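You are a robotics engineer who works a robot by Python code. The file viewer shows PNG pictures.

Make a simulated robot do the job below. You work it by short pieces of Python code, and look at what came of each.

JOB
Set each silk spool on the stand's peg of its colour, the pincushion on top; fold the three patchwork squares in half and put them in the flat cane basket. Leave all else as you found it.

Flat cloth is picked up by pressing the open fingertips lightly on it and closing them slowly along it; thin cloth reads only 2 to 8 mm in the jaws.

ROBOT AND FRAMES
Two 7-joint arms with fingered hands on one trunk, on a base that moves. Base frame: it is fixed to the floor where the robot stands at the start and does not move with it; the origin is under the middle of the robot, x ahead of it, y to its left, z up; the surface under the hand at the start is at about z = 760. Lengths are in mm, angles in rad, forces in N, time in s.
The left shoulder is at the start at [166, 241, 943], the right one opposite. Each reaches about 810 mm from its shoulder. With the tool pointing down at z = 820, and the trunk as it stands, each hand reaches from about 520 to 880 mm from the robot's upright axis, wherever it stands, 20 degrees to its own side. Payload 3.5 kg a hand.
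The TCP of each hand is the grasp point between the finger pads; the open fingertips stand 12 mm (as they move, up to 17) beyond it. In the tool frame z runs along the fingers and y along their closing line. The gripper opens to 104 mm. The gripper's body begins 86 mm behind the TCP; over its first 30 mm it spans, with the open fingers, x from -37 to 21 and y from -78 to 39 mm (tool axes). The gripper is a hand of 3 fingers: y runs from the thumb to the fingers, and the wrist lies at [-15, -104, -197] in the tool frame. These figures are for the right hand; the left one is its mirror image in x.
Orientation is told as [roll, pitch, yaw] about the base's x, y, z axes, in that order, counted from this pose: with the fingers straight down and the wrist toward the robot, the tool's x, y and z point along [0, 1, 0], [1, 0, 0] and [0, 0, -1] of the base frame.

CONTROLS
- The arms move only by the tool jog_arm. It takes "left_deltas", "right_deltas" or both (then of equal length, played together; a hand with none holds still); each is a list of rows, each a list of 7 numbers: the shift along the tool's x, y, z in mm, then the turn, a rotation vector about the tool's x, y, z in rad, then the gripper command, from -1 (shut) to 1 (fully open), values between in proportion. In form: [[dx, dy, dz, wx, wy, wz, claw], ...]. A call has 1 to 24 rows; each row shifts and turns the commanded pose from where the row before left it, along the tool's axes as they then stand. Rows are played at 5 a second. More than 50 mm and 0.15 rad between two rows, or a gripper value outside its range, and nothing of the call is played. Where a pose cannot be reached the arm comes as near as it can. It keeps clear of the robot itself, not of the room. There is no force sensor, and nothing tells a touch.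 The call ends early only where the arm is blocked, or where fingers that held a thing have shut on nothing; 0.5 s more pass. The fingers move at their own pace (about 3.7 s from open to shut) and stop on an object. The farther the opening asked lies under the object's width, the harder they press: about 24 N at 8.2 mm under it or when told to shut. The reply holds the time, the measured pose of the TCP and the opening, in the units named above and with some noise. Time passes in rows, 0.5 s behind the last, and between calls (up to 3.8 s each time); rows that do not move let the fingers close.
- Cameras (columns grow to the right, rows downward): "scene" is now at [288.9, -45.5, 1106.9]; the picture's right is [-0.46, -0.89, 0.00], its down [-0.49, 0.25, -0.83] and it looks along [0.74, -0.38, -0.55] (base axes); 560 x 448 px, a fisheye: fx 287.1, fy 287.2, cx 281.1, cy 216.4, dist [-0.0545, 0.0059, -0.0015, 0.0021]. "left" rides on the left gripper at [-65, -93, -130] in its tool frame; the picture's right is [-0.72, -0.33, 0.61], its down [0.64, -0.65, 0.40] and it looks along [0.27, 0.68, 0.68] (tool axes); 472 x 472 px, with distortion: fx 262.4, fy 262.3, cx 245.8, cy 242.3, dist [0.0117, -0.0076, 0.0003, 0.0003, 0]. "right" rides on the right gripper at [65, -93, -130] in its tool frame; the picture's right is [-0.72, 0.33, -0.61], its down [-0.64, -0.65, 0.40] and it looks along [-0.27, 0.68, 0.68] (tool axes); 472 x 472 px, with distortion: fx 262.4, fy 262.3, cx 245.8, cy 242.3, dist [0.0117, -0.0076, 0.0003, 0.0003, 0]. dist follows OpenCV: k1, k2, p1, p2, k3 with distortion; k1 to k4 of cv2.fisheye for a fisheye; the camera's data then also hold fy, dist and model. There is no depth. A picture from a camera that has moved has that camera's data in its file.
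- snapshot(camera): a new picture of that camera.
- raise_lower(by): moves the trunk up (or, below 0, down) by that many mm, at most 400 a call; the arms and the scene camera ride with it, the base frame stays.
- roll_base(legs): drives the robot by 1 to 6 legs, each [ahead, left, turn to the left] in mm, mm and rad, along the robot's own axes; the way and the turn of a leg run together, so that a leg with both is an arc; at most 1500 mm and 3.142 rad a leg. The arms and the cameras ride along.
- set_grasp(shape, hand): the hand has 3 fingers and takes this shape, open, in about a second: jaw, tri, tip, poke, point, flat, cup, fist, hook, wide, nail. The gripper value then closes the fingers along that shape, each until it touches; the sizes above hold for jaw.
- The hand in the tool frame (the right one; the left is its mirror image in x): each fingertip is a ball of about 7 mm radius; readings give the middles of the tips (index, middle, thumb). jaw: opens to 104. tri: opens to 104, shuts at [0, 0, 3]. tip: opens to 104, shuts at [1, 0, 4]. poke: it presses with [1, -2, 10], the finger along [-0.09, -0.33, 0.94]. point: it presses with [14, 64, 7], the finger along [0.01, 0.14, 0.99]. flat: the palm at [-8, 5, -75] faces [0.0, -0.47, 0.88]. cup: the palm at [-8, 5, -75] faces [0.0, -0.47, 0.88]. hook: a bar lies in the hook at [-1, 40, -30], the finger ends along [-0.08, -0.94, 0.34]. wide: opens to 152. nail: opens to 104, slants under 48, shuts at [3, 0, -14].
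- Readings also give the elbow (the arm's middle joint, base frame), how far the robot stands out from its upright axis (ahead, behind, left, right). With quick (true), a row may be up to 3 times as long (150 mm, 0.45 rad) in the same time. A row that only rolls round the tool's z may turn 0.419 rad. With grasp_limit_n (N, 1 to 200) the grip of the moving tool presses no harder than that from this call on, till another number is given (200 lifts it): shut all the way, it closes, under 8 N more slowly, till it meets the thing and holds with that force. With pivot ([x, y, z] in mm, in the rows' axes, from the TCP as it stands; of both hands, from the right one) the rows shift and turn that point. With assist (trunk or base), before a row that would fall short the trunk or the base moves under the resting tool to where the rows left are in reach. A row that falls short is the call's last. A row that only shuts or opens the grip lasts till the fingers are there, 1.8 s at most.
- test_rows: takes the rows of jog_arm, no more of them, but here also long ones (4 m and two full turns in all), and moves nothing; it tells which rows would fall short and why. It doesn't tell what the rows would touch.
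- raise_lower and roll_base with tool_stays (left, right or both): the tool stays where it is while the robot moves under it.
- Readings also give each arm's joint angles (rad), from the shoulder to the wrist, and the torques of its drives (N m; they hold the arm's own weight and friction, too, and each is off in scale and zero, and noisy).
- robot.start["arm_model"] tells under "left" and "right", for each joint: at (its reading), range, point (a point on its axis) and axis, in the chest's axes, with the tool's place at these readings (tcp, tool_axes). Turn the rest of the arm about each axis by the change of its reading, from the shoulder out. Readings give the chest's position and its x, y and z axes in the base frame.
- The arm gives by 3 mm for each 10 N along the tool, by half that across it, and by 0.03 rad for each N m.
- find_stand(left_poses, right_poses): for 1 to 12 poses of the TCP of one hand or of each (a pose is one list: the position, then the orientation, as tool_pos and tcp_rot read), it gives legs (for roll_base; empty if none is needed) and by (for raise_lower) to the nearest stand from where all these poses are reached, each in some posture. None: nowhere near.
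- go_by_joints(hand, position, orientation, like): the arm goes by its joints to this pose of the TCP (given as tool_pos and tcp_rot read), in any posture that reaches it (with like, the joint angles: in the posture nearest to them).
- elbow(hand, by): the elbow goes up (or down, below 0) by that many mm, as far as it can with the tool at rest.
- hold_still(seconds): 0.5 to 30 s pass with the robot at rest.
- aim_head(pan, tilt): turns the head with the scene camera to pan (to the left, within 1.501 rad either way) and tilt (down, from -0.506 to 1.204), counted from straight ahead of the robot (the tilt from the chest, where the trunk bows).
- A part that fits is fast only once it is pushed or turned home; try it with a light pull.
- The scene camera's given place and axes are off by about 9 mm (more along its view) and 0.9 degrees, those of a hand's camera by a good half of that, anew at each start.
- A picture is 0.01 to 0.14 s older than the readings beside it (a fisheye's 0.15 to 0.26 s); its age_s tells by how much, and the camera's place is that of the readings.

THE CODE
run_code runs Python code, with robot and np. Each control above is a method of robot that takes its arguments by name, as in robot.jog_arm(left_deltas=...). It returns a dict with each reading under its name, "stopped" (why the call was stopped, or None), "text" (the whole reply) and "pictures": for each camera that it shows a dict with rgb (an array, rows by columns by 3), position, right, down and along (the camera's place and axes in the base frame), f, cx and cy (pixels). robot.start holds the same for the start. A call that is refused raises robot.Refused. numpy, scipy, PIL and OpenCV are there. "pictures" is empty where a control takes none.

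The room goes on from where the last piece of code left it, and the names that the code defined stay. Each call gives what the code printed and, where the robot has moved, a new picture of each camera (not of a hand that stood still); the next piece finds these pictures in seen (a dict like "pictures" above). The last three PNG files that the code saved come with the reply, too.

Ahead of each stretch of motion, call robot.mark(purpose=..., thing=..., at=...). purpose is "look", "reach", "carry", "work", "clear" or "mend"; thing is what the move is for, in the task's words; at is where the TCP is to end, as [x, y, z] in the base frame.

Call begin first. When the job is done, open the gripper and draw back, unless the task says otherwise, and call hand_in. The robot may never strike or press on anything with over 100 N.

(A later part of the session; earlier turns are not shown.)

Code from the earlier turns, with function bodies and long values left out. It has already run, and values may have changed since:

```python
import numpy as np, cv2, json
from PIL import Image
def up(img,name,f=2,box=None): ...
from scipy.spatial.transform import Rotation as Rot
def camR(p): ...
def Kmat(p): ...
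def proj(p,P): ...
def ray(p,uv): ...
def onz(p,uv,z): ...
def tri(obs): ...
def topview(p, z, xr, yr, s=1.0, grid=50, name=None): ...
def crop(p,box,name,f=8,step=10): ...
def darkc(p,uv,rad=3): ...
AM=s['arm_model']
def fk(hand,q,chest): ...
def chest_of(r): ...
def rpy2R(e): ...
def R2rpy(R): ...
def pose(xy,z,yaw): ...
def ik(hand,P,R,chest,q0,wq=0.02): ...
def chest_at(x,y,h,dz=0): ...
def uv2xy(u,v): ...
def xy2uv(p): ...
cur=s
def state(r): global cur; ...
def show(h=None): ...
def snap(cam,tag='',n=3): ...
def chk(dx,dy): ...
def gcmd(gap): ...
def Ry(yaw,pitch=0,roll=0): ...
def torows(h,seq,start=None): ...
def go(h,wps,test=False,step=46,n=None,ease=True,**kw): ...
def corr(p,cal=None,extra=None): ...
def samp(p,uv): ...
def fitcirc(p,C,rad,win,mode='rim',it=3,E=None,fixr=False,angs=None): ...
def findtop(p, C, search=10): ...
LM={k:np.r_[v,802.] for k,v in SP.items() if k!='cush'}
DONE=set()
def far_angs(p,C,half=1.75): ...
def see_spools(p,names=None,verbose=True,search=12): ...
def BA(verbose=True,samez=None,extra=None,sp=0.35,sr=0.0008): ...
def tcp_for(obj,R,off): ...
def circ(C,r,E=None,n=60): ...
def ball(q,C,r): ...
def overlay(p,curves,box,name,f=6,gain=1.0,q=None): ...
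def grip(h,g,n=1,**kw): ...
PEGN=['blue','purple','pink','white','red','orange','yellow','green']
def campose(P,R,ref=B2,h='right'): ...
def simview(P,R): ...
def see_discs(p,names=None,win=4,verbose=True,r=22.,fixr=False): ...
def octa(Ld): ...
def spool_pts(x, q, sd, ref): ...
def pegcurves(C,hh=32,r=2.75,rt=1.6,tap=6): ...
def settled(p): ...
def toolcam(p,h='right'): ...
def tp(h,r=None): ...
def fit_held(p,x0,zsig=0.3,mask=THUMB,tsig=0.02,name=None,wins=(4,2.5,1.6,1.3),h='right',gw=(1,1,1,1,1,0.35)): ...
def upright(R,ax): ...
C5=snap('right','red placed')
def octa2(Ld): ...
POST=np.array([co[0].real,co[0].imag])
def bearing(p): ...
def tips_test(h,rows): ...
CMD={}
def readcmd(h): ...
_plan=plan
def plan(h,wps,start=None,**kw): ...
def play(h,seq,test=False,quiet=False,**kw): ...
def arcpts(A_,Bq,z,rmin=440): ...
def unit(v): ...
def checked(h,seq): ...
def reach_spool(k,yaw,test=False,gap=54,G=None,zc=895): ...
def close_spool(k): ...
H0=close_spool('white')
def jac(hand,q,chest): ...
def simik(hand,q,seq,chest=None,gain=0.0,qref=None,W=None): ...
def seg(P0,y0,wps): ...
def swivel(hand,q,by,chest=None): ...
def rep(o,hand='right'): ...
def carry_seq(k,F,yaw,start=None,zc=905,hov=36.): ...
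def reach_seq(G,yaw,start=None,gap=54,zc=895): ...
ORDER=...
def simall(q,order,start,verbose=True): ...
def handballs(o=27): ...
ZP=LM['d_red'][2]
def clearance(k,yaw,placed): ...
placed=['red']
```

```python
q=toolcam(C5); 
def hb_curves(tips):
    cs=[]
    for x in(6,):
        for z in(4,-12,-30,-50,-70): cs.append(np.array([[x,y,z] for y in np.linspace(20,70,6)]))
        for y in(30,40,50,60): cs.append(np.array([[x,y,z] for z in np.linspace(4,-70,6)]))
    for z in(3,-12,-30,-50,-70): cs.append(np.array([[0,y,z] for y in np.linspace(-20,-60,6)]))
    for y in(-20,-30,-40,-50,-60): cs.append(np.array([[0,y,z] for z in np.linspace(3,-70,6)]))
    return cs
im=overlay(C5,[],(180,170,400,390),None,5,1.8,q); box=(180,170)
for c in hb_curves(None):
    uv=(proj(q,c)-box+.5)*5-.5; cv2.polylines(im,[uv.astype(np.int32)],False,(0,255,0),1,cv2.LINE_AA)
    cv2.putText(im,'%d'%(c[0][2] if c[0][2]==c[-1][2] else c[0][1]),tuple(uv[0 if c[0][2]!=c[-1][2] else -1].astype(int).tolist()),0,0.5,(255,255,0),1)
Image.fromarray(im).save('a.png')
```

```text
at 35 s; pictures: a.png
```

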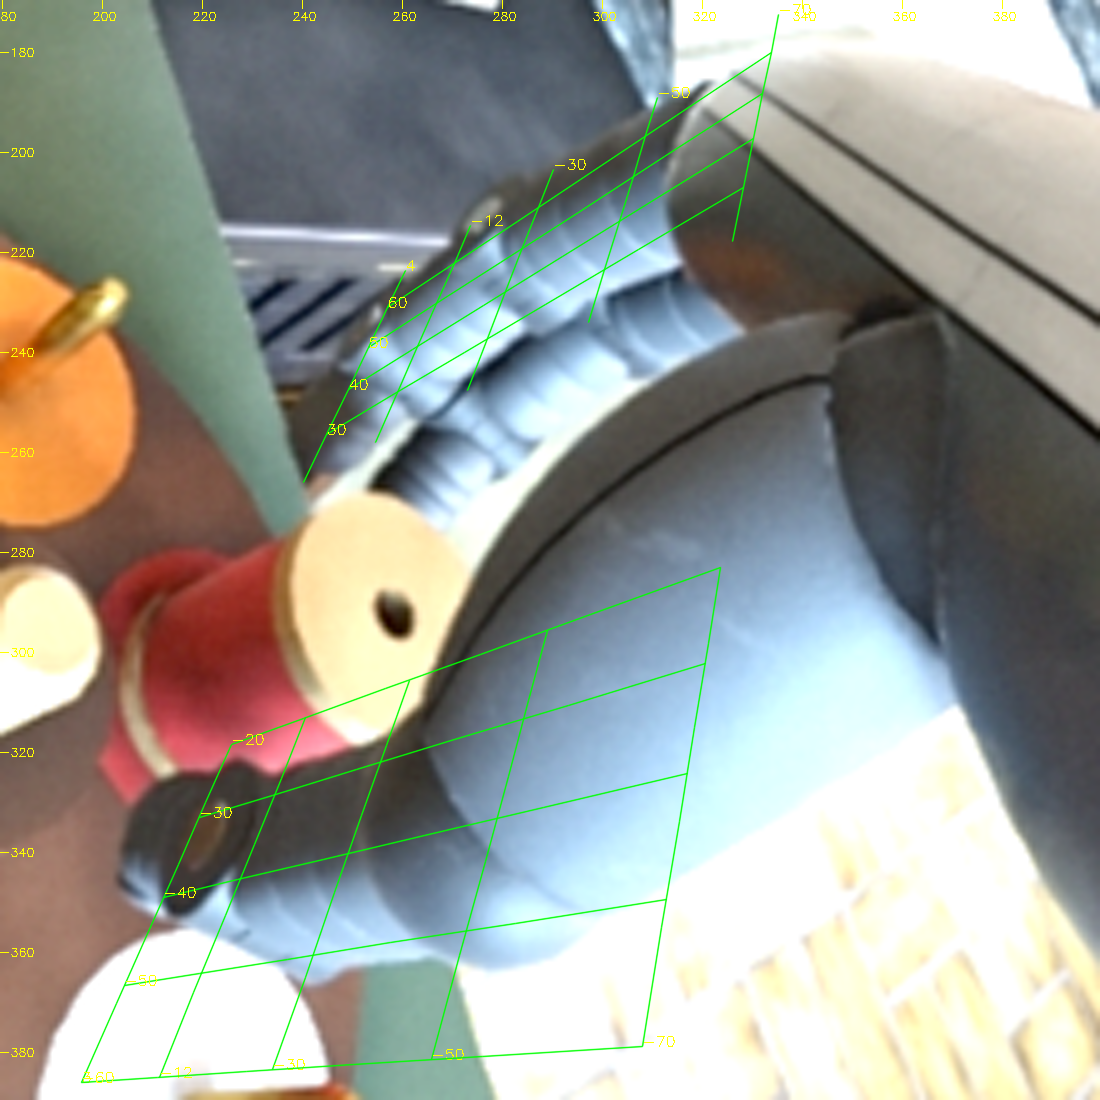

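```python
def handballs(o=26):
    B_=[]; segs=[]
    for x in(6,-11): segs+=[((x,o,4),(x,o+12,-9),7,7.5),((x,o+12,-9),(x,o+22,-28),7.5,8),((x,o+22,-28),(x,46,-65),8,10)]
    segs+=[((.5,-o-1,3),(0,-o-6,-12),8,8.5),((0,-o-6,-12),(0,-o-10,-30),8.5,10),((0,-o-10,-30),(0,-37,-50),10,14),((0,-37,-50),(0,-35,-86),14,18)]
    for a,b,ra,rb in segs:
        for t in np.linspace(0,1,6): B_.append(np.r_[np.array(a)*(1-t)+np.array(b)*t,ra*(1-t)+rb*t])
    return np.array(B_)
for order in(['white','pink','purple','blue','green','yellow','orange'],['white','green','blue','purple','pink','yellow','orange'],['white','purple','pink','blue','green','yellow','orange']):
    placed=['red']; print()
    for k in order:
        print(k,' '.join('%.2f:%d'%(y,clearance(k,y,placed)[0]) for y in np.arange(-2.9,-0.2,0.15))); placed.append(k)
```

```text
white -2.90:9 -2.75:7 -2.60:6 -2.45:7 -2.30:9 -2.15:13 -2.00:17 -1.85:13 -1.70:8 -1.55:3 -1.40:-2 -1.25:-6 -1.10:-7 -0.95:-7 -0.80:-6 -0.65:-7 -0.50:-7 -0.35:-5
pink -2.90:14 -2.75:16 -2.60:12 -2.45:7 -2.30:1 -2.15:-3 -2.00:-7 -1.85:-7 -1.70:-7 -1.55:-6 -1.40:-7 -1.25:-6 -1.10:-3 -0.95:1 -0.80:2 -0.65:0 -0.50:0 -0.35:0
purple -2.90:-4 -2.75:-7 -2.60:-7 -2.45:-7 -2.30:-7 -2.15:-7 -2.00:-6 -1.85:-2 -1.70:2 -1.55:1 -1.40:0 -1.25:0 -1.10:0 -0.95:0 -0.80:3 -0.65:9 -0.50:9 -0.35:6
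blue -2.90:-7 -2.75:-6 -2.60:-1 -2.45:4 -2.30:0 -2.15:0 -2.00:1 -1.85:0 -1.70:1 -1.55:4 -1.40:10 -1.25:8 -1.10:6 -0.95:6 -0.80:8 -0.65:6 -0.50:7 -0.35:5
green -2.90:0 -2.75:1 -2.60:0 -2.45:1 -2.30:6 -2.15:11 -2.00:7 -1.85:5 -1.70:7 -1.55:8 -1.40:6 -1.25:8 -1.10:4 -0.95:0 -0.80:-2 -0.65:-3 -0.50:-2 -0.35:0
yellow -2.90:10 -2.75:6 -2.60:5 -2.45:7 -2.30:7 -2.15:6 -2.00:7 -1.85:3 -1.70:0 -1.55:-2 -1.40:-3 -1.25:-2 -1.10:0 -0.95:3 -0.80:7 -0.65:12 -0.50:8 -0.35:6
orange -2.90:-7 -2.75:-6 -2.60:-1 -2.45:0 -2.30:-2 -2.15:-3 -2.00:-2 -1.85:0 -1.70:4 -1.55:9 -1.40:11 -1.25:8 -1.10:6 -0.95:6 -0.80:8 -0.65:11 -0.50:9 -0.35:5

white -2.90:9 -2.75:7 -2.60:6 -2.45:7 -2.30:9 -2.15:13 -2.00:17 -1.85:13 -1.70:8 -1.55:3 -1.40:-2 -1.25:-6 -1.10:-7 -0.95:-7 -0.80:-6 -0.65:-7 -0.50:-7 -0.35:-5
green -2.90:0 -2.75:1 -2.60:0 -2.45:1 -2.30:6 -2.15:11 -2.00:7 -1.85:5 -1.70:7 -1.55:8 -1.40:6 -1.25:8 -1.10:11 -0.95:15 -0.80:13 -0.65:11 -0.50:12 -0.35:14
blue -2.90:7 -2.75:9 -2.60:10 -2.45:4 -2.30:0 -2.15:0 -2.00:1 -1.85:0 -1.70:1 -1.55:3 -1.40:-2 -1.25:-6 -1.10:-7 -0.95:-7 -0.80:-6 -0.65:-7 -0.50:-7 -0.35:-5
purple -2.90:-3 -2.75:-1 -2.60:1 -2.45:5 -2.30:7 -2.15:6 -2.00:8 -1.85:11 -1.70:5 -1.55:1 -1.40:0 -1.25:0 -1.10:0 -0.95:0 -0.80:3 -0.65:-1 -0.50:-6 -0.35:-7
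pink -2.90:11 -2.75:6 -2.60:2 -2.45:0 -2.30:-2 -2.15:-3 -2.00:-7 -1.85:-7 -1.70:-7 -1.55:-6 -1.40:-7 -1.25:-6 -1.10:-3 -0.95:1 -0.80:2 -0.65:0 -0.50:0 -0.35:0
yellow -2.90:10 -2.75:6 -2.60:5 -2.45:7 -2.30:7 -2.15:6 -2.00:7 -1.85:3 -1.70:0 -1.55:-2 -1.40:-3 -1.25:-2 -1.10:0 -0.95:3 -0.80:7 -0.65:12 -0.50:8 -0.35:6
orange -2.90:-7 -2.75:-6 -2.60:-1 -2.45:0 -2.30:-2 -2.15:-3 -2.00:-2 -1.85:0 -1.70:4 -1.55:9 -1.40:11 -1.25:8 -1.10:6 -0.95:6 -0.80:8 -0.65:11 -0.50:9 -0.35:5

white -2.90:9 -2.75:7 -2.60:6 -2.45:7 -2.30:9 -2.15:13 -2.00:17 -1.85:13 -1.70:8 -1.55:3 -1.40:-2 -1.25:-6 -1.10:-7 -0.95:-7 -0.80:-6 -0.65:-7 -0.50:-7 -0.35:-5
purple -2.90:10 -2.75:6 -2.60:5 -2.45:7 -2.30:7 -2.15:6 -2.00:8 -1.85:11 -1.70:5 -1.55:1 -1.40:0 -1.25:0 -1.10:0 -0.95:0 -0.80:3 -0.65:9 -0.50:9 -0.35:6
pink -2.90:11 -2.75:6 -2.60:2 -2.45:0 -2.30:-2 -2.15:-3 -2.00:-7 -1.85:-7 -1.70:-7 -1.55:-6 -1.40:-7 -1.25:-6 -1.10:-3 -0.95:1 -0.80:2 -0.65:0 -0.50:0 -0.35:0
blue -2.90:-7 -2.75:-6 -2.60:-1 -2.45:4 -2.30:0 -2.15:0 -2.00:1 -1.85:0 -1.70:1 -1.55:4 -1.40:10 -1.25:8 -1.10:6 -0.95:6 -0.80:8 -0.65:6 -0.50:7 -0.35:5
green -2.90:0 -2.75:1 -2.60:0 -2.45:1 -2.30:6 -2.15:11 -2.00:7 -1.85:5 -1.70:7 -1.55:8 -1.40:6 -1.25:8 -1.10:4 -0.95:0 -0.80:-2 -0.65:-3 -0.50:-2 -0.35:0
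yellow -2.90:10 -2.75:6 -2.60:5 -2.45:7 -2.30:7 -2.15:6 -2.00:7 -1.85:3 -1.70:0 -1.55:-2 -1.40:-3 -1.25:-2 -1.10:0 -0.95:3 -0.80:7 -0.65:12 -0.50:8 -0.35:6
orange -2.90:-7 -2.75:-6 -2.60:-1 -2.45:0 -2.30:-2 -2.15:-3 -2.00:-2 -1.85:0 -1.70:4 -1.55:9 -1.40:11 -1.25:8 -1.10:6 -0.95:6 -0.80:8 -0.65:11 -0.50:9 -0.35:5
at 35 s; pictures: none, as the robot has not moved
```

```python
O1=[('white',0.1,-1.9),('pink',-0.4,-2.55),('purple',0.1,-0.62),('blue',-0.2,-1.38),('green',0.1,-1.55),('yellow',0.0,-0.7),('orange',0.1,-1.42)]
O2=[('white',0.1,-1.9),('purple',0.0,-1.88),('pink',-0.5,-2.85),('blue',-0.3,-1.38),('green',0.1,-1.55),('yellow',0.0,-0.7),('orange',0.1,-1.42)]
for O in(O1,O2): simall(cur['right_joint angles'],O,CMD['right']); print()
```

```text
carry white 24 end [ 1.9   2.35 -1.72  1.57  0.9  -1.23  1.28] elbow [  73. -508. 1035.] minz 999 margin 0.21 (j2 row 21) maxdq 0.13
  reach pink 21 end [ 1.62  0.72 -1.48  1.88  0.74 -1.55  1.56] elbow [ 504. -449.  991.] minz 991 margin 0.21 (j2 row 2) maxdq 0.15
  carry pink 23 end [ 1.86  2.24 -1.72  1.64  0.95 -1.7   1.94] elbow [  98. -526. 1042.] minz 1002 margin 0.07 (j6 row 18) maxdq 0.12
  reach purple 26 end [ 1.68  0.21 -1.43  0.86  1.   -1.    0.65] elbow [ 561. -308.  998.] minz 997 margin 0.10 (j6 row 2) maxdq 0.24
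  carry purple 24 end [ 2.09  2.57 -1.64  1.76  1.56 -1.   -0.34] elbow [  34. -461.  989.] minz 989 margin 0.00 (j2 row 20) maxdq 0.28
  reach blue 17 end [ 1.63  1.4  -1.6   2.41  0.72 -1.25  1.38] elbow [ 341. -565. 1028.] minz 1000 margin 0.00 (j2 row 0) maxdq 0.16
  carry blue 17 end [ 1.98  2.48 -1.73  2.02  0.86 -1.18  1.06] elbow [  47. -482. 1015.] minz 1014 margin 0.08 (j4 row 0) maxdq 0.17
  reach green 21 end [ 1.69  0.58 -1.59  2.    0.76 -1.39  1.4 ] elbow [ 528. -414. 1000.] minz 999 margin 0.09 (j2 row 0) maxdq 0.17
  carry green 22 end [ 1.94  2.24 -1.74  1.83  0.85 -1.26  1.27] elbow [  99. -526. 1028.] minz 1012 margin 0.32 (j2 row 20) maxdq 0.12
  reach yellow 20 end [ 1.71  0.54 -1.53  1.27  0.97 -1.04  0.88] elbow [ 535. -402. 1006.] minz 1006 margin 0.32 (j2 row 0) maxdq 0.17
  carry yellow 21 end [ 2.1   2.24 -1.72  1.36  1.52 -0.92 -0.21] elbow [ 106. -527. 1002.] minz 1001 margin 0.33 (j2 row 20) maxdq 0.17
  reach orange 23 end [ 1.72  0.31 -1.57  1.3   0.91 -1.12  1.04] elbow [ 557. -337. 1006.] minz 1006 margin 0.31 (j4 row 12) maxdq 0.17
  carry orange 24 end [ 2.04  2.18 -1.74  1.37  1.02 -1.02  0.75] elbow [ 118. -536. 1015.] minz 1014 margin 0.27 (j4 row 11) maxdq 0.17

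  carry white 24 end [ 1.9   2.35 -1.72  1.57  0.9  -1.23  1.28] elbow [  73. -508. 1035.] minz 999 margin 0.21 (j2 row 21) maxdq 0.13
  reach purple 25 end [ 1.68  0.19 -1.43  0.85  0.93 -1.04  0.78] elbow [ 561. -301.  998.] minz 997 margin 0.21 (j2 row 1) maxdq 0.26
  carry purple 24 end [ 1.9   2.46 -1.73  2.02  0.81 -1.43  1.52] elbow [  48. -484. 1032.] minz 1010 margin 0.10 (j2 row 22) maxdq 0.28
  reach pink 20 end [ 1.65  0.68 -1.51  1.85  0.75 -1.61  1.66] elbow [ 511. -441.  996.] minz 995 margin 0.10 (j2 row 0) maxdq 0.16
  carry pink 24 end [ 1.74  2.13 -1.7   1.47  1.13 -1.76  2.18] elbow [ 128. -543. 1059.] minz 1007 margin 0.00 (j6 row 9) maxdq 0.13
  reach blue 24 end [ 1.47  1.36 -1.42  2.41  0.7  -1.37  1.46] elbow [ 350. -561. 1015.] minz 1015 margin 0.02 (j6 row 2) maxdq 0.16
  carry blue 17 end [ 1.83  2.46 -1.72  2.02  0.9  -1.08  1.15] elbow [  48. -486. 1048.] minz 1022 margin 0.08 (j4 row 1) maxdq 0.16
  reach green 21 end [ 1.57  0.58 -1.46  2.    0.71 -1.46  1.32] elbow [ 522. -413.  974.] minz 973 margin 0.10 (j2 row 1) maxdq 0.17
  carry green 22 end [ 1.75  2.23 -1.69  1.83  0.91 -1.16  1.36] elbow [ 103. -529. 1060.] minz 986 margin 0.31 (j2 row 19) maxdq 0.13
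  reach yellow 20 end [ 1.62  0.53 -1.37  1.27  0.89 -1.11  0.83] elbow [ 532. -400.  986.] minz 986 margin 0.31 (j2 row 1) maxdq 0.17
  carry yellow 21 end [ 1.95  2.22 -1.72  1.36  1.64 -0.82 -0.21] elbow [ 104. -529. 1027.] minz 998 margin 0.32 (j2 row 16) maxdq 0.17
  reach orange 23 end [ 1.63  0.31 -1.42  1.3   0.82 -1.19  0.98] elbow [ 553. -336.  984.] minz 984 margin 0.31 (j4 row 12) maxdq 0.17
  carry orange 24 end [ 1.83  2.16 -1.72  1.37  1.12 -0.91  0.83] elbow [ 120. -539. 1046.] minz 997 margin 0.27 (j4 row 11) maxdq 0.17
at 35 s; pictures: none, as the robot has not moved
```

```python
def refit(F,tag,name='a.png',zsig=0.3):
    p=snap('right',tag); return p,fit_held(p,F['x'],zsig=zsig,name=name)
def peg_seen(p,k,verbose=True):
    # where peg k is, as told by this picture: mean shift of the visible discs (rigid 2D)
    q=corr(p); A_=[];D=[];nm=[]
    for j in PEGN:
        if j in DONE and j!=k: continue
        C=LM['d_'+j]; u=proj(q,C)
        if not(5<u[0]<467 and 5<u[1]<467): continue
        a=fitcirc(q,C,21.62,2.5,it=3,fixr=True)
        if a is None or a['med']>0.2: continue
        A_.append(C[:2]);D.append((a['C']-C)[:2]);nm.append((j,(a['C']-C)[:2].round(2).tolist(),round(a['med'],2)))
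    if verbose: print('discs',nm)
    if not D: return None
    w=np.array([1/(30+np.linalg.norm(a-LM['d_'+k][:2])) for a in A_]); d=(np.array(D)*w[:,None]).sum(0)/w.sum()
    return LM['d_'+k]+np.r_[d,0]
def carry(k,F,yaw):
    sq=checked('right',carry_seq(k,F,yaw)); print(rep(simik('right',cur['right_joint angles'],sq)))
    robot.mark(purpose="carry",thing="%s silk spool to the %s peg"%(k,k),at=(sq[-1][0]-[0,0,36]).round().tolist())
    play('right',sq); print('elbow',cur['right_elbow'],cur['right_joint angles'])
    p,F2=refit(F,'hover '+k); pg=peg_seen(p,k); P,R=tp('right')
    if pg is not None: print('bottom-peg',(P+R@F2['bot']-pg).round(2),'axis',(R@F2['ax']).round(3),'(earlier fit)',(P+R@F['bot']-pg).round(2))
    return p,F2,pg
p,H0=refit(H0,'held white 2')
p,H1,pg=carry('white',H0,-1.9)
```

```text
top [ -4.85   0.3  -12.25] tilt [ 0.003 -0.022] bottom [-4.73 -0.57 27.74] n [23 17 30 18 19 16] med [ 0.   -0.07  0.   -0.14  0.17  0.03]
end [ 1.86  2.37 -1.6   1.59  0.94 -1.28  1.23] elbow [  69. -505. 1044.] minz 999 margin 0.20 (j2 row 21) maxdq 0.13
right 23 rows -> [ 227.1 -826.7  842.3] err [0.7 0.7 0.6] [ 0.003  0.001 -0.001] gap 20.4
elbow [70.0, -505.0, 1045.0] [1.854, 2.363, -1.595, 1.588, 0.951, -1.285, 1.229]
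top [ -5.3    0.21 -12.31] tilt [ 0.008 -0.015] bottom [-4.98 -0.38 27.69] n [22 17 30 17 19 16] med [ 0.13 -0.04 -0.03  0.12 -0.11 -0.18]
discs [('purple', [-0.98, 0.85], 0.05), ('pink', [-0.81, 0.66], 0.08), ('white', [-0.73, 0.68], 0.06), ('orange', [-0.88, 0.75], 0.09)]
bottom-peg [ 0.95 -1.2  36.9 ] axis [-0.001 -0.005 -1.   ] (earlier fit) [ 1.25 -1.1  36.84]
at 40 s; pictures: scene, right, a.png
```

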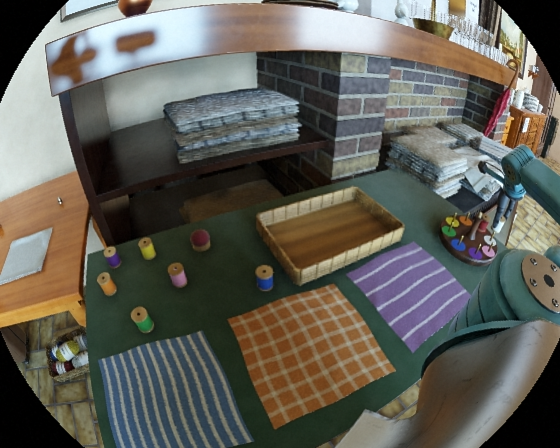

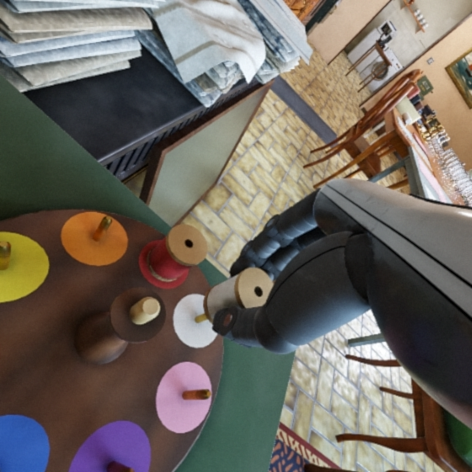

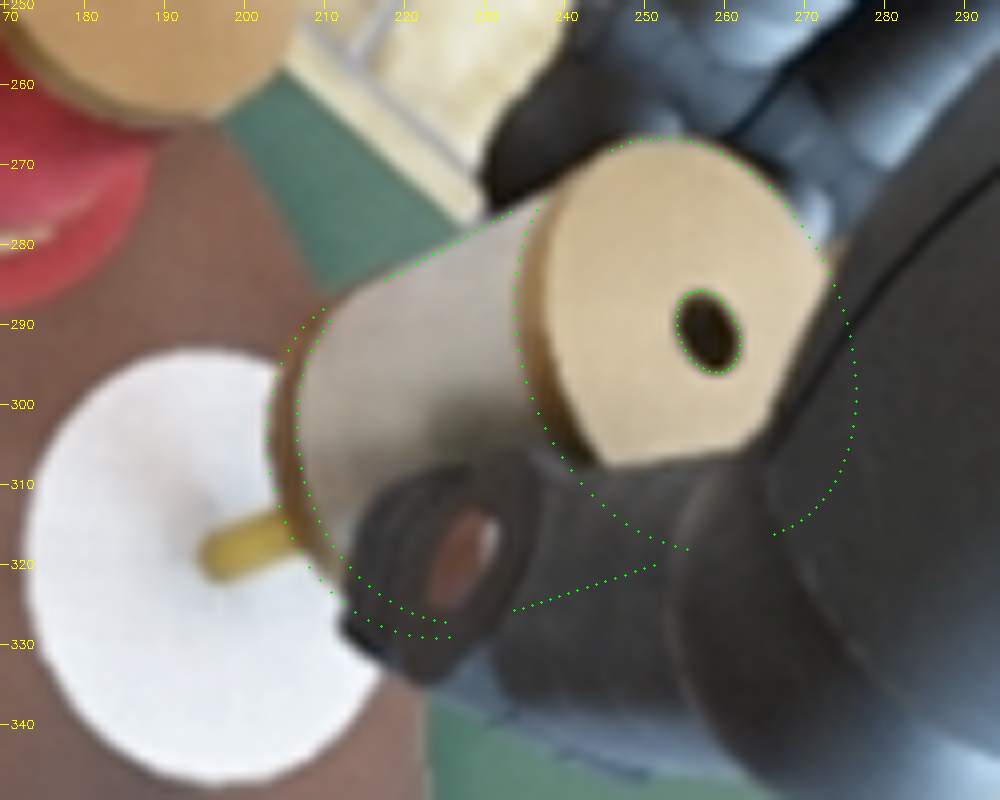

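```python
def insert(k,F,pg,Fold=None,w=0.35):
    P,R=tp('right'); bot=F['bot'] if Fold is None else (1-w)*F['bot']+w*Fold['bot']
    e=P+R@bot-pg; Pc,Rc=CMD['right']; base=Pc-e   # commanded pose with the bottom on the disc
    print('correction',(-e[:2]).round(2))
    play('right',[(base+[0,0,z],Rc,-1) for z in(33.5,31,27.5,23.5)])
    p=snap('right','enter '+k); F2=fit_held(p,F['x'],zsig=2,name='a.png'); pg2=peg_seen(p,k); P,R=tp('right')
    dz=F2['top'][2]-F['top'][2]; ez=P[2]-CMD['right'][0][2]; hb=P+R@F2['bot']-(pg if pg2 is None else pg2)
    print('entry: bottom-peg',hb.round(2),'slip %.2f'%dz,'z lag %.2f'%ez)
    if hb[2]>25.5 or dz<-1.5 or np.linalg.norm(hb[:2])>2.2: raise RuntimeError('not entering')
    finish(k,F2,base+[0,0,23.5-hb[2]],Rc)
def finish(k,F2,base,Rc):
    play('right',[(base+[0,0,z],Rc,-1) for z in(18,11,4.5,0.6)])
    robot.mark(purpose="clear",thing=k+" silk spool",at=(base+[0,0,90]).round().tolist())
    grip('right',gcmd(40))
    p=snap('right',k+' placed'); F3=fit_held(p,F2['x'],zsig=3,name='b.png'); pg3=peg_seen(p,'',verbose=False) if False else None; P,R=tp('right')
    print('placed: bottom-peg',(P+R@F3['bot']-LM['d_'+k]).round(2),'axis',(R@F3['ax']).round(3),'gap',cur['right_finger_gap'],cur['right_fingertips'])
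insert('white',H1,pg,H0)
```

```text
correction [-1.05  1.17]
right 4 rows -> [ 225.6 -825.6  829.2] err [0.2 0.6 0.9] [ 0.004  0.003 -0.001] gap 20.3
top [ -5.17   0.04 -12.37] tilt [ 0.012 -0.005] bottom [-4.69 -0.14 27.62] n [22 17 30 18 19 16] med [ 0.07 -0.12 -0.   -0.    0.02  0.04]
discs [('purple', [-0.67, 0.63], 0.08), ('white', [-0.36, 0.89], 0.14)]
entry: bottom-peg [-0.62 -0.69 23.77] slip -0.06 z lag 1.00
right 4 rows -> [ 225.6 -825.8  805.4] err [0.2 0.4 0.3] [ 0.003  0.001 -0.001] gap 20.3
top [ -5.24   1.06 -11.34] tilt [ 0.002 -0.019] bottom [-5.15  0.29 28.65] n [23 17 30 18 19 16] med [ 0.01 -0.08 -0.06  0.02 -0.08  0.09]
placed: bottom-peg [-1.67 -0.08 -0.76] axis [-0.005  0.001 -1.   ] gap 41.0 [[6.0, 25.6, 4.1], [-12.6, 27.1, 4.0], [-0.6, -28.4, 1.4]]
at 43 s; pictures: scene, right, a.png, b.png
```

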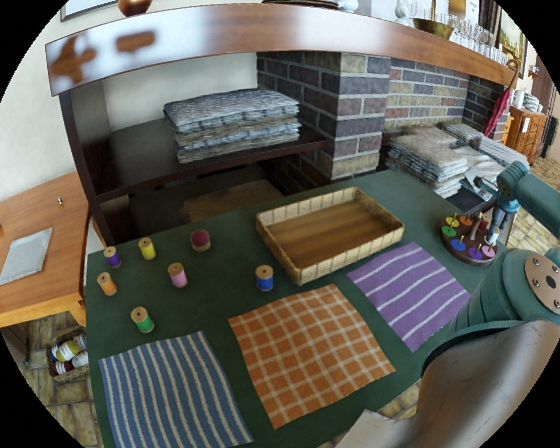

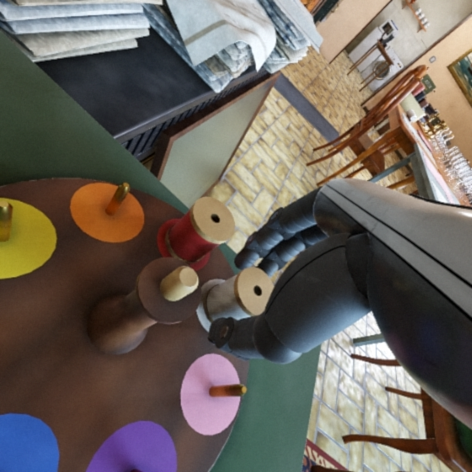

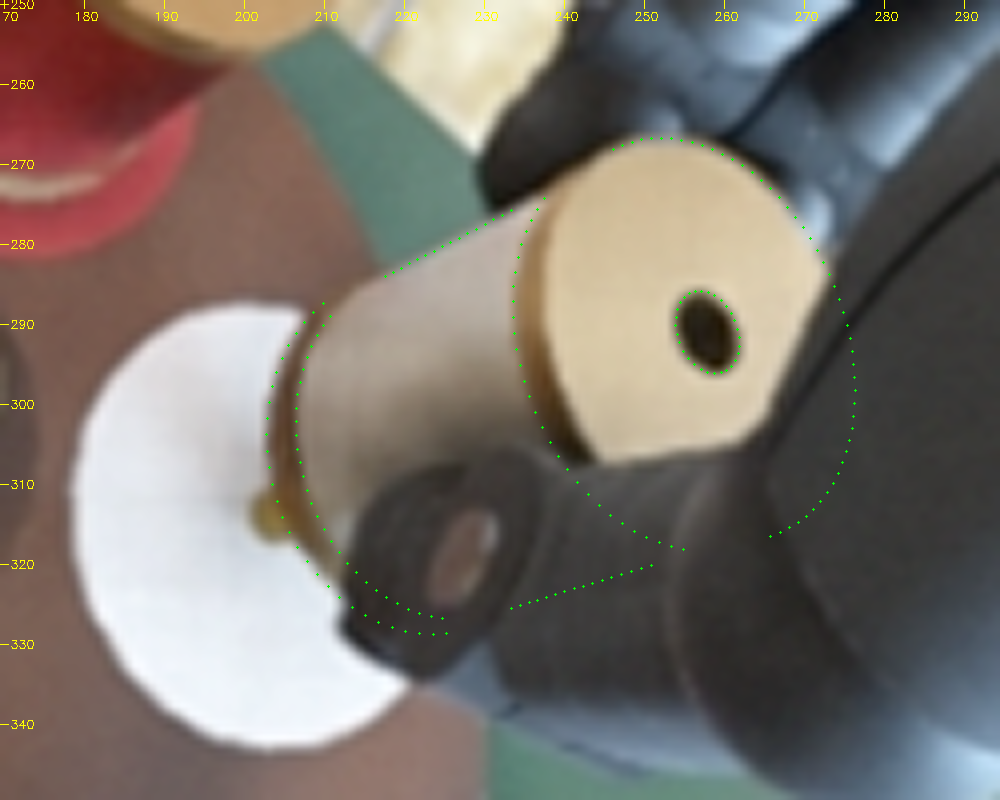

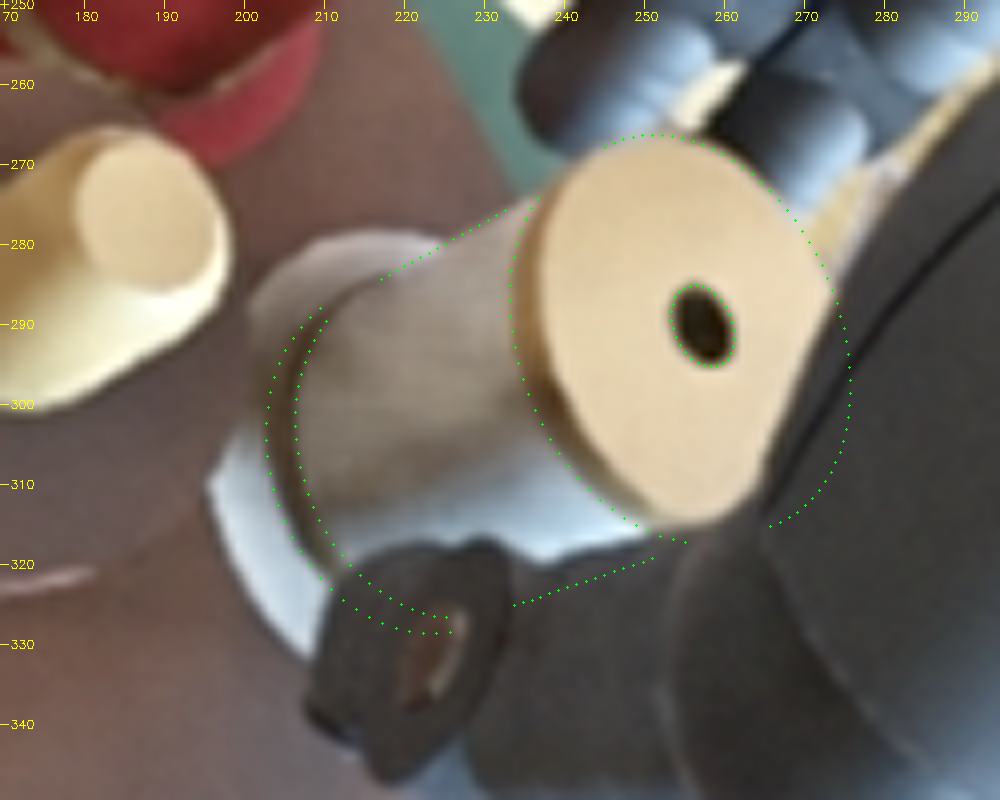

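```python
def fetch(k,yaw):
    G=tcp_for(LM[k],Ry(yaw),[-4.4,0.2,-12])
    sq=reach_seq(G,yaw)
    if len(sq)>24: print('rows',len(sq))
    o=simik('right',cur['right_joint angles'],sq); print(rep(o)); checked('right',sq)
    robot.mark(purpose="reach",thing=k+" silk spool",at=G.round().tolist())
    play('right',sq); print('elbow',cur['right_elbow'])
    return close_spool(k)
_plan0=_plan
def _plan(h,wps,**kw):
    sq=_plan0(h,wps,**kw)
    if len(sq) in(25,26) and 'n' not in kw:
        # fit into one call if the steps allow it
        for ease in(True,False):
            s2=_plan0(h,wps,**{**kw,'n':24,'ease':ease}); rows=np.array(torows(h,s2,kw.get('start') or CMD[h]))
            if np.linalg.norm(rows[:,:3],axis=1).max()<49.9 and np.linalg.norm(rows[:,3:6],axis=1).max()<0.149 and ease: return s2
    return sq
H0=fetch('purple',0.0)
p,H1,pg=carry('purple',H0,-1.88)
```

```text
end [ 1.68  0.19 -1.41  0.85  0.92 -1.05  0.77] elbow [ 561. -301.  996.] minz 995 margin 0.20 (j2 row 0) maxdq 0.27
right 24 rows -> [ 904.4 -139.4  786.4] err [0.3 0.1 0.5] [0. 0. 0.] gap 51.9
elbow [561.0, -300.0, 999.0]
top [ -4.22  -0.13 -11.34] tilt [-0.002  0.002] bottom [-4.28 -0.05 28.66] n [24 30 30 29 25 16] med [-0.06  0.   -0.06 -0.09  0.    0.29]
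predicted [ -4.67  -0.05 -11.53]
top [ -6.84   1.4  -11.71] tilt [ 0.022 -0.014] bottom [-5.95  0.84 28.27] n [21 17 30 17 19 16] med [ 0.    0.06 -0.06 -0.06  0.07  0.13]
gap 25.3 [[6.3, 16.1, 3.5], [-10.9, 19.0, 4.2], [0.8, -20.2, 2.7]]
end [ 1.88  2.46 -1.6   2.02  0.89 -1.5   1.46] elbow [  47. -485. 1041.] minz 1010 margin 0.10 (j2 row 22) maxdq 0.28
right 23 rows -> [ 265.  -734.   842.7] err [0.1 0.4 0.6] [-0.003 -0.003 -0.002] gap 22.3
elbow [47.0, -484.0, 1043.0] [1.868, 2.463, -1.597, 2.026, 0.895, -1.497, 1.47]
top [ -6.6    0.25 -11.76] tilt [-0.028 -0.016] bottom [-7.72 -0.37 28.22] n [22 16 30 15 17 16] med [ 0.07  0.06 -0.06  0.3  -0.29  0.66]
discs [('blue', [-1.33, 0.71], 0.06), ('purple', [-1.28, 0.69], 0.12), ('orange', [-1.16, 0.83], 0.09), ('yellow', [-1.25, 0.73], 0.08), ('green', [-1.37, 0.71], 0.06)]
bottom-peg [-0.08  0.12 36.89] axis [-0.047  0.013 -0.999] (earlier fit) [ 1.24 -1.57 36.83]
at 56 s; pictures: scene, right, a.png
```

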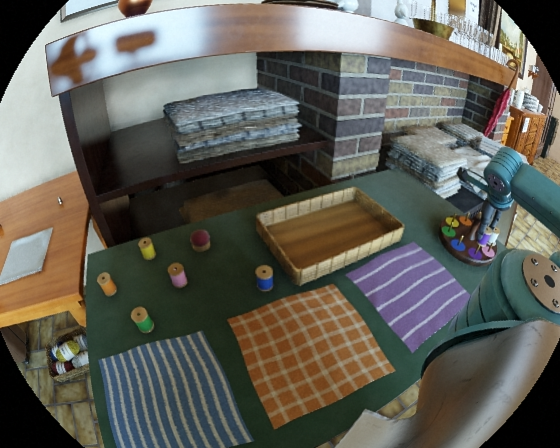

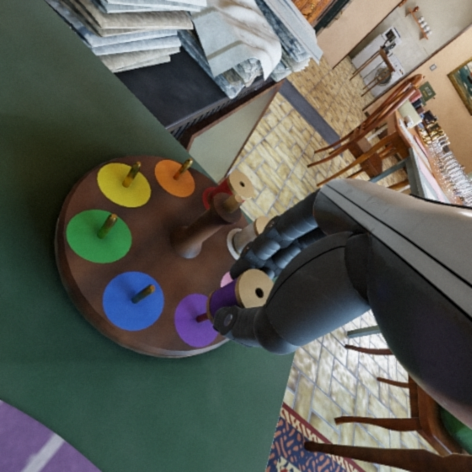

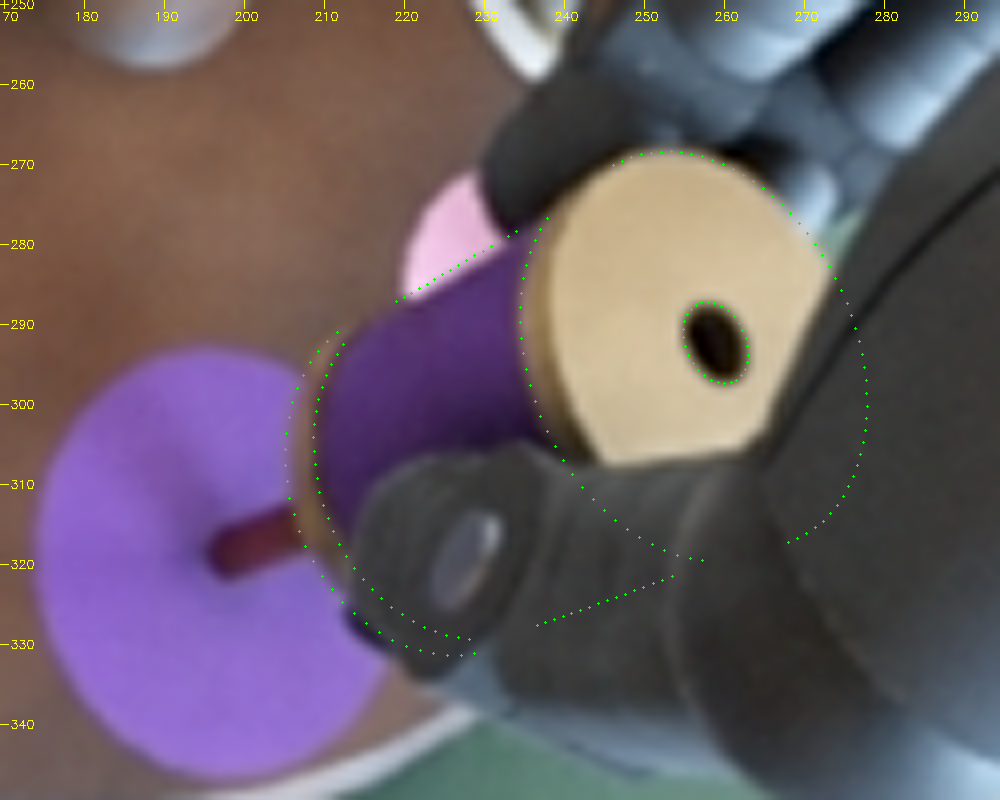

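```python
for gw in((1,1,1,1,1,0.35),(1,1,1,1,1,0.0),(1,1,1,1,0.3,0.1),(1,1,1,0.3,1,0.1)):
    F=fit_held(p,[-6.5,0.2,-11.7,-0.02,-0.02],tsig=0.04,gw=gw)
```

```text
top [ -6.55   0.23 -11.77] tilt [-0.034 -0.018] bottom [-7.89 -0.48 28.2 ] n [22 16 30 14 17 16] med [ 0.09  0.01 -0.05  0.38 -0.23  0.53]
top [ -6.56   0.23 -11.74] tilt [-0.028 -0.011] bottom [-7.69 -0.22 28.24] n [22 16 30 15 17 16] med [ 0.05  0.02 -0.06  0.27 -0.29  0.71]
top [ -6.53   0.19 -11.78] tilt [-0.021 -0.013] bottom [-7.36 -0.35 28.21] n [22 16 30 15 17 16] med [ 0.06  0.09 -0.06  0.05 -0.34  0.73]
top [ -6.55   0.26 -11.79] tilt [-0.046 -0.023] bottom [-8.4  -0.67 28.15] n [22 16 30 14 16 16] med [ 0.13  0.   -0.1   0.65  0.    0.16]
at 56 s; pictures: none, as the robot has not moved
```

```python
def insert(k,F,pg):
    P,R=tp('right'); Pc,Rc=CMD['right']; bot=F['bot']
    a=R@F['ax']; v=np.cross(a,[0,0,-1.]); big=np.linalg.norm(v)>0.015
    dR=Rot.from_rotvec(v*0.85 if big else 0*v).as_matrix(); Rn=dR@Rc
    e=P+R@bot-pg; base=Pc+Rc@bot-e-Rn@bot
    print('correction',(-e[:2]).round(2),'turn',v.round(3) if big else 0)
    play('right',[(base+[0,0,z],Rn,-1) for z in((35,33,31,27.5,23.5) if np.linalg.norm(v)>0.03 else (33.5,31,27.5,23.5))])
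    p=snap('right','enter '+k); F2=fit_held(p,F['x'],zsig=2,name='a.png'); pg2=peg_seen(p,k); P,R=tp('right')
    dz=F2['top'][2]-F['top'][2]; ez=P[2]-CMD['right'][0][2]; hb=P+R@F2['bot']-(pg if pg2 is None else pg2)
    print('entry: bottom-peg',hb.round(2),'slip %.2f'%dz,'z lag %.2f'%ez)
    if hb[2]>25.5 or dz<-1.5 or np.linalg.norm(hb[:2])>2.2: raise RuntimeError('not entering')
    finish(k,F2,base+[0,0,23.5-hb[2]],Rn)
H1=fit_held(p,[-6.5,0.2,-11.7,-0.02,-0.015],tsig=0.03,gw=(1,1,1,1,0.7,0.1))
insert('purple',H1,pg)
```

```text
top [ -6.54   0.22 -11.75] tilt [-0.025 -0.013] bottom [-7.54 -0.29 28.23] n [22 16 30 15 17 16] med [ 0.04  0.08 -0.07  0.17 -0.36  0.73]
correction [-0.07  0.01] turn [-0.009 -0.045 -0.   ]
right 5 rows -> [ 264.4 -734.   829.3] err [0.6 0.2 0.3] [ 0.003 -0.    -0.001] gap 23.0
top [ -6.44  -0.77 -12.56] tilt [-0.02  -0.012] bottom [-7.25 -1.24 27.43] n [21 15 30 15 17 16] med [ 0.04 -0.1  -0.12  0.19 -0.11  0.07]
discs [('blue', [-0.99, 0.68], 0.13), ('purple', [-0.86, 0.62], 0.16), ('orange', [-0.75, 1.31], 0.13), ('yellow', [-1.06, 1.13], 0.11), ('green', [-1.14, 0.82], 0.14)]
entry: bottom-peg [ 0.74  0.58 23.91] slip -0.81 z lag 0.42
right 4 rows -> [ 264.2 -734.1  806.6] err [0.4 0.1 0.9] [ 0.003 -0.    -0.001] gap 23.0
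top [ -6.87   0.54 -10.72] tilt [-0.018 -0.   ] bottom [-7.59  0.53 29.27] n [22 16 30 16 18 14] med [ 0.01 -0.01 -0.08 -0.09  0.01  0.15]
placed: bottom-peg [-1.2  -0.22 -0.32] axis [-0.005 -0.007 -1.   ] gap 39.1 [[6.2, 27.2, 4.0], [-10.2, 27.0, 3.8], [-0.4, -28.0, 3.1]]
at 60 s; pictures: scene, right, a.png, b.png
```

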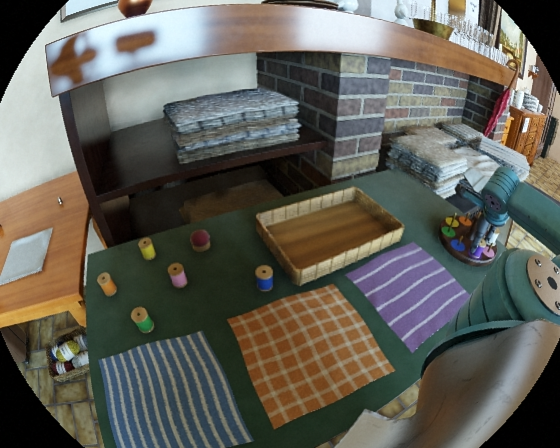

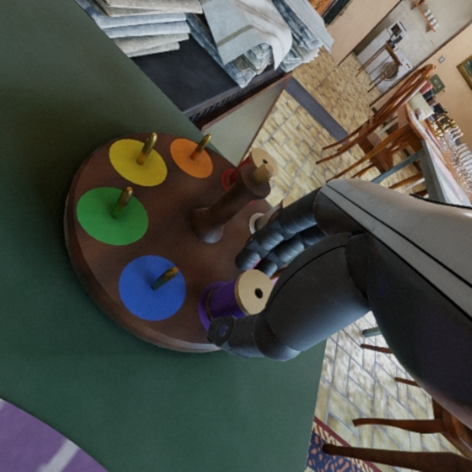

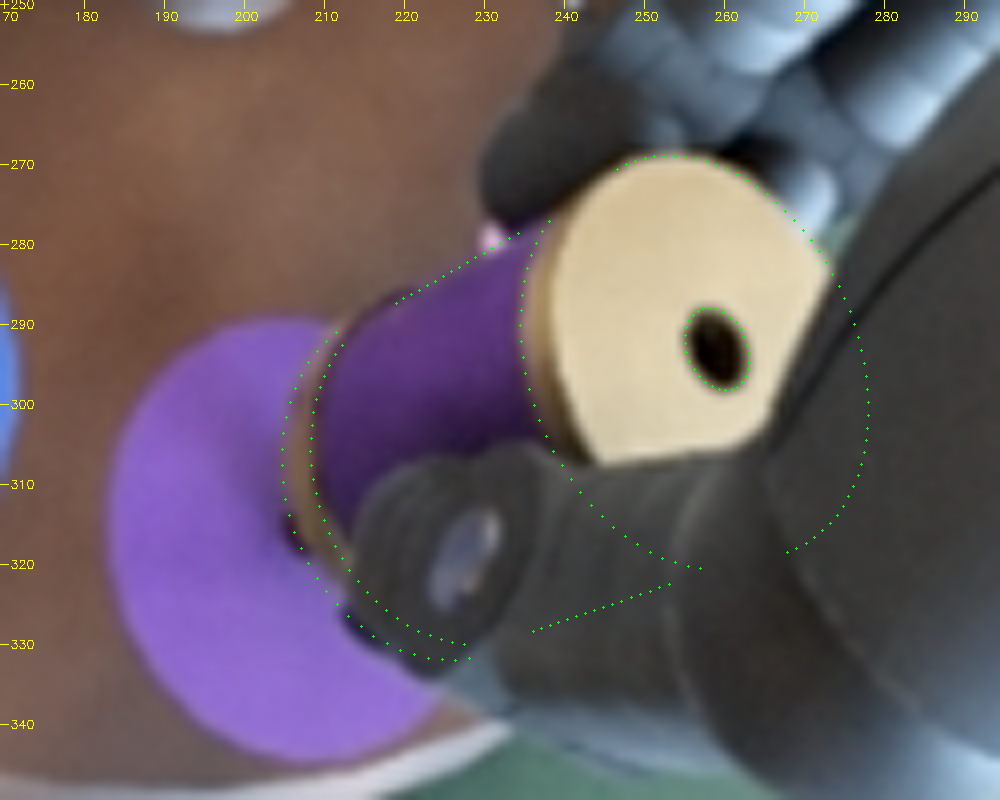

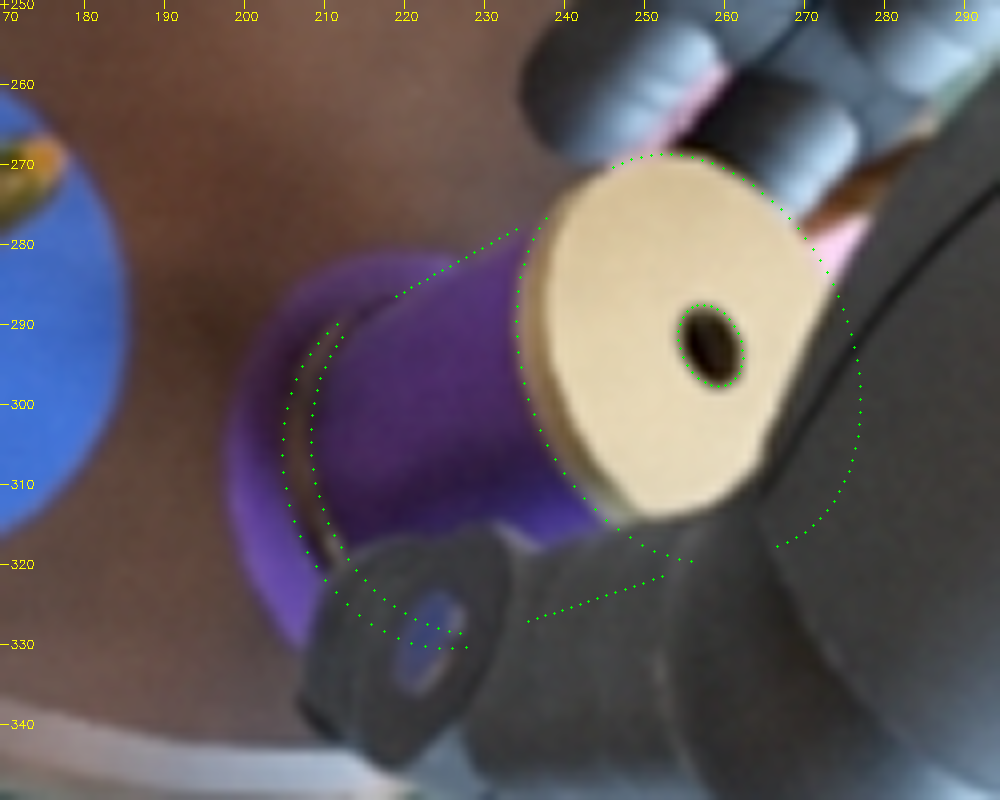

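```python
def carry_seq(k,F,yaw,start=None,zc=905,hov=36.,fr=(0.28,0.7),rmin=440):
    P,R=start or CMD['right']; y0=R2rpy(R)[2]; Rn=upright(Ry(yaw),unit(0.3*F['ax']+0.7*np.array([0,-0.015,1]))); T=LM['d_'+k]+[0,0,hov]-Rn@F['bot']+[-1.0,0.4,-0.5]
    A_=P+[0,0,80]; Bq=np.array([T[0],T[1],zc]); m1,m2=arcpts(A_,Bq,zc,rmin)
    wp=[(P+[0,0,48],R),(A_+np.r_[unit((m1-A_)[:2])*25,0],Ry(y0)),(m1-[0,0,12],Ry(y0+fr[0]*(yaw-y0))),(m2,Ry(y0+fr[1]*(yaw-y0))),(Bq+np.r_[unit((m2-Bq)[:2])*20,0],Rn),(T+[0,0,34],Rn),(T,Rn)]
    return _plan('right',wp,step=48.5,start=(P,R))
yg=-0.3
sq=reach_seq(tcp_for(LM['pink'],Ry(yg),[-4.4,0.2,-12]),yg); o=simik('right',cur['right_joint angles'],sq); print(len(sq),rep(o))
for fr,rm in[((0.28,0.7),440),((0.2,0.55),440),((0.2,0.55),500),((0.28,0.7),500),((0.15,0.45),470)]:
    s2=carry_seq('pink',H1,-2.83,sq[-1][:2],fr=fr,rmin=rm); o2=simik('right',o[-1][0],s2); print(fr,rm,len(s2),rep(o2))
print([(round(y,2),clearance('pink',y,['red','white','purple'])) for y in(-2.7,-2.8,-2.9,-3.0)])
```

```text
20 end [ 1.65  0.75 -1.51  1.89  0.75 -1.46  1.49] elbow [ 499. -457.  998.] minz 997 margin 0.08 (j2 row 0) maxdq 0.16
(0.28, 0.7) 440 24 end [ 1.77  2.17 -1.59  1.52  1.07 -1.85  2.12] elbow [ 117. -538. 1059.] minz 1009 margin 0.00 (j6 row 16) maxdq 0.13
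(0.2, 0.55) 440 25 end [ 1.8   2.17 -1.59  1.52  1.04 -1.87  2.11] elbow [ 117. -538. 1054.] minz 1009 margin 0.00 (j6 row 20) maxdq 0.13
(0.2, 0.55) 500 27 end [ 1.84  2.17 -1.6   1.52  1.02 -1.88  2.1 ] elbow [ 116. -538. 1049.] minz 1009 margin 0.00 (j6 row 22) maxdq 0.13
(0.28, 0.7) 500 24 end [ 1.83  2.17 -1.6   1.52  1.03 -1.88  2.1 ] elbow [ 117. -538. 1050.] minz 1009 margin 0.00 (j6 row 18) maxdq 0.13
(0.15, 0.45) 470 28 end [ 1.82  2.17 -1.59  1.52  1.03 -1.88  2.1 ] elbow [ 117. -538. 1052.] minz 1009 margin 0.00 (j6 row 23) maxdq 0.13
[(-2.7, (np.float64(5.13372087465928), 'purple')), (-2.8, (np.float64(8.129610951069132), 'purple')), (-2.9, (np.float64(11.295607660030218), 'purple')), (-3.0, (np.float64(11.650891425039047), 'post'))]
at 60 s; pictures: none, as the robot has not moved
```

```python
for zc in(890,880):
    s2=carry_seq('pink',H1,-2.8,sq[-1][:2],fr=(0.28,0.7),rmin=480,zc=zc); o2=simik('right',o[-1][0],s2); print(zc,len(s2),rep(o2))
    pts=np.array([x[0] for x in s2]); print(np.linalg.norm(pts[:,:2]-POST,axis=1).round()[-10:],pts[-10:,2].round())
```

```text
890 24 end [ 1.85  2.18 -1.6   1.53  1.   -1.88  2.07] elbow [ 114. -536. 1047.] minz 1009 margin 0.00 (j6 row 21) maxdq 0.11
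[202. 158. 124.  93.  65.  42.  35.  54.  67.  67.] [890. 890. 890. 890. 890. 890. 890. 889. 858. 842.]
880 24 end [ 1.82  2.18 -1.59  1.53  1.03 -1.86  2.08] elbow [ 114. -536. 1052.] minz 1009 margin 0.03 (j6 row 21) maxdq 0.10
[205. 161. 126.  97.  70.  46.  34.  51.  67.  67.] [879. 880. 880. 880. 880. 880. 880. 880. 858. 842.]
at 60 s; pictures: none, as the robot has not moved
```

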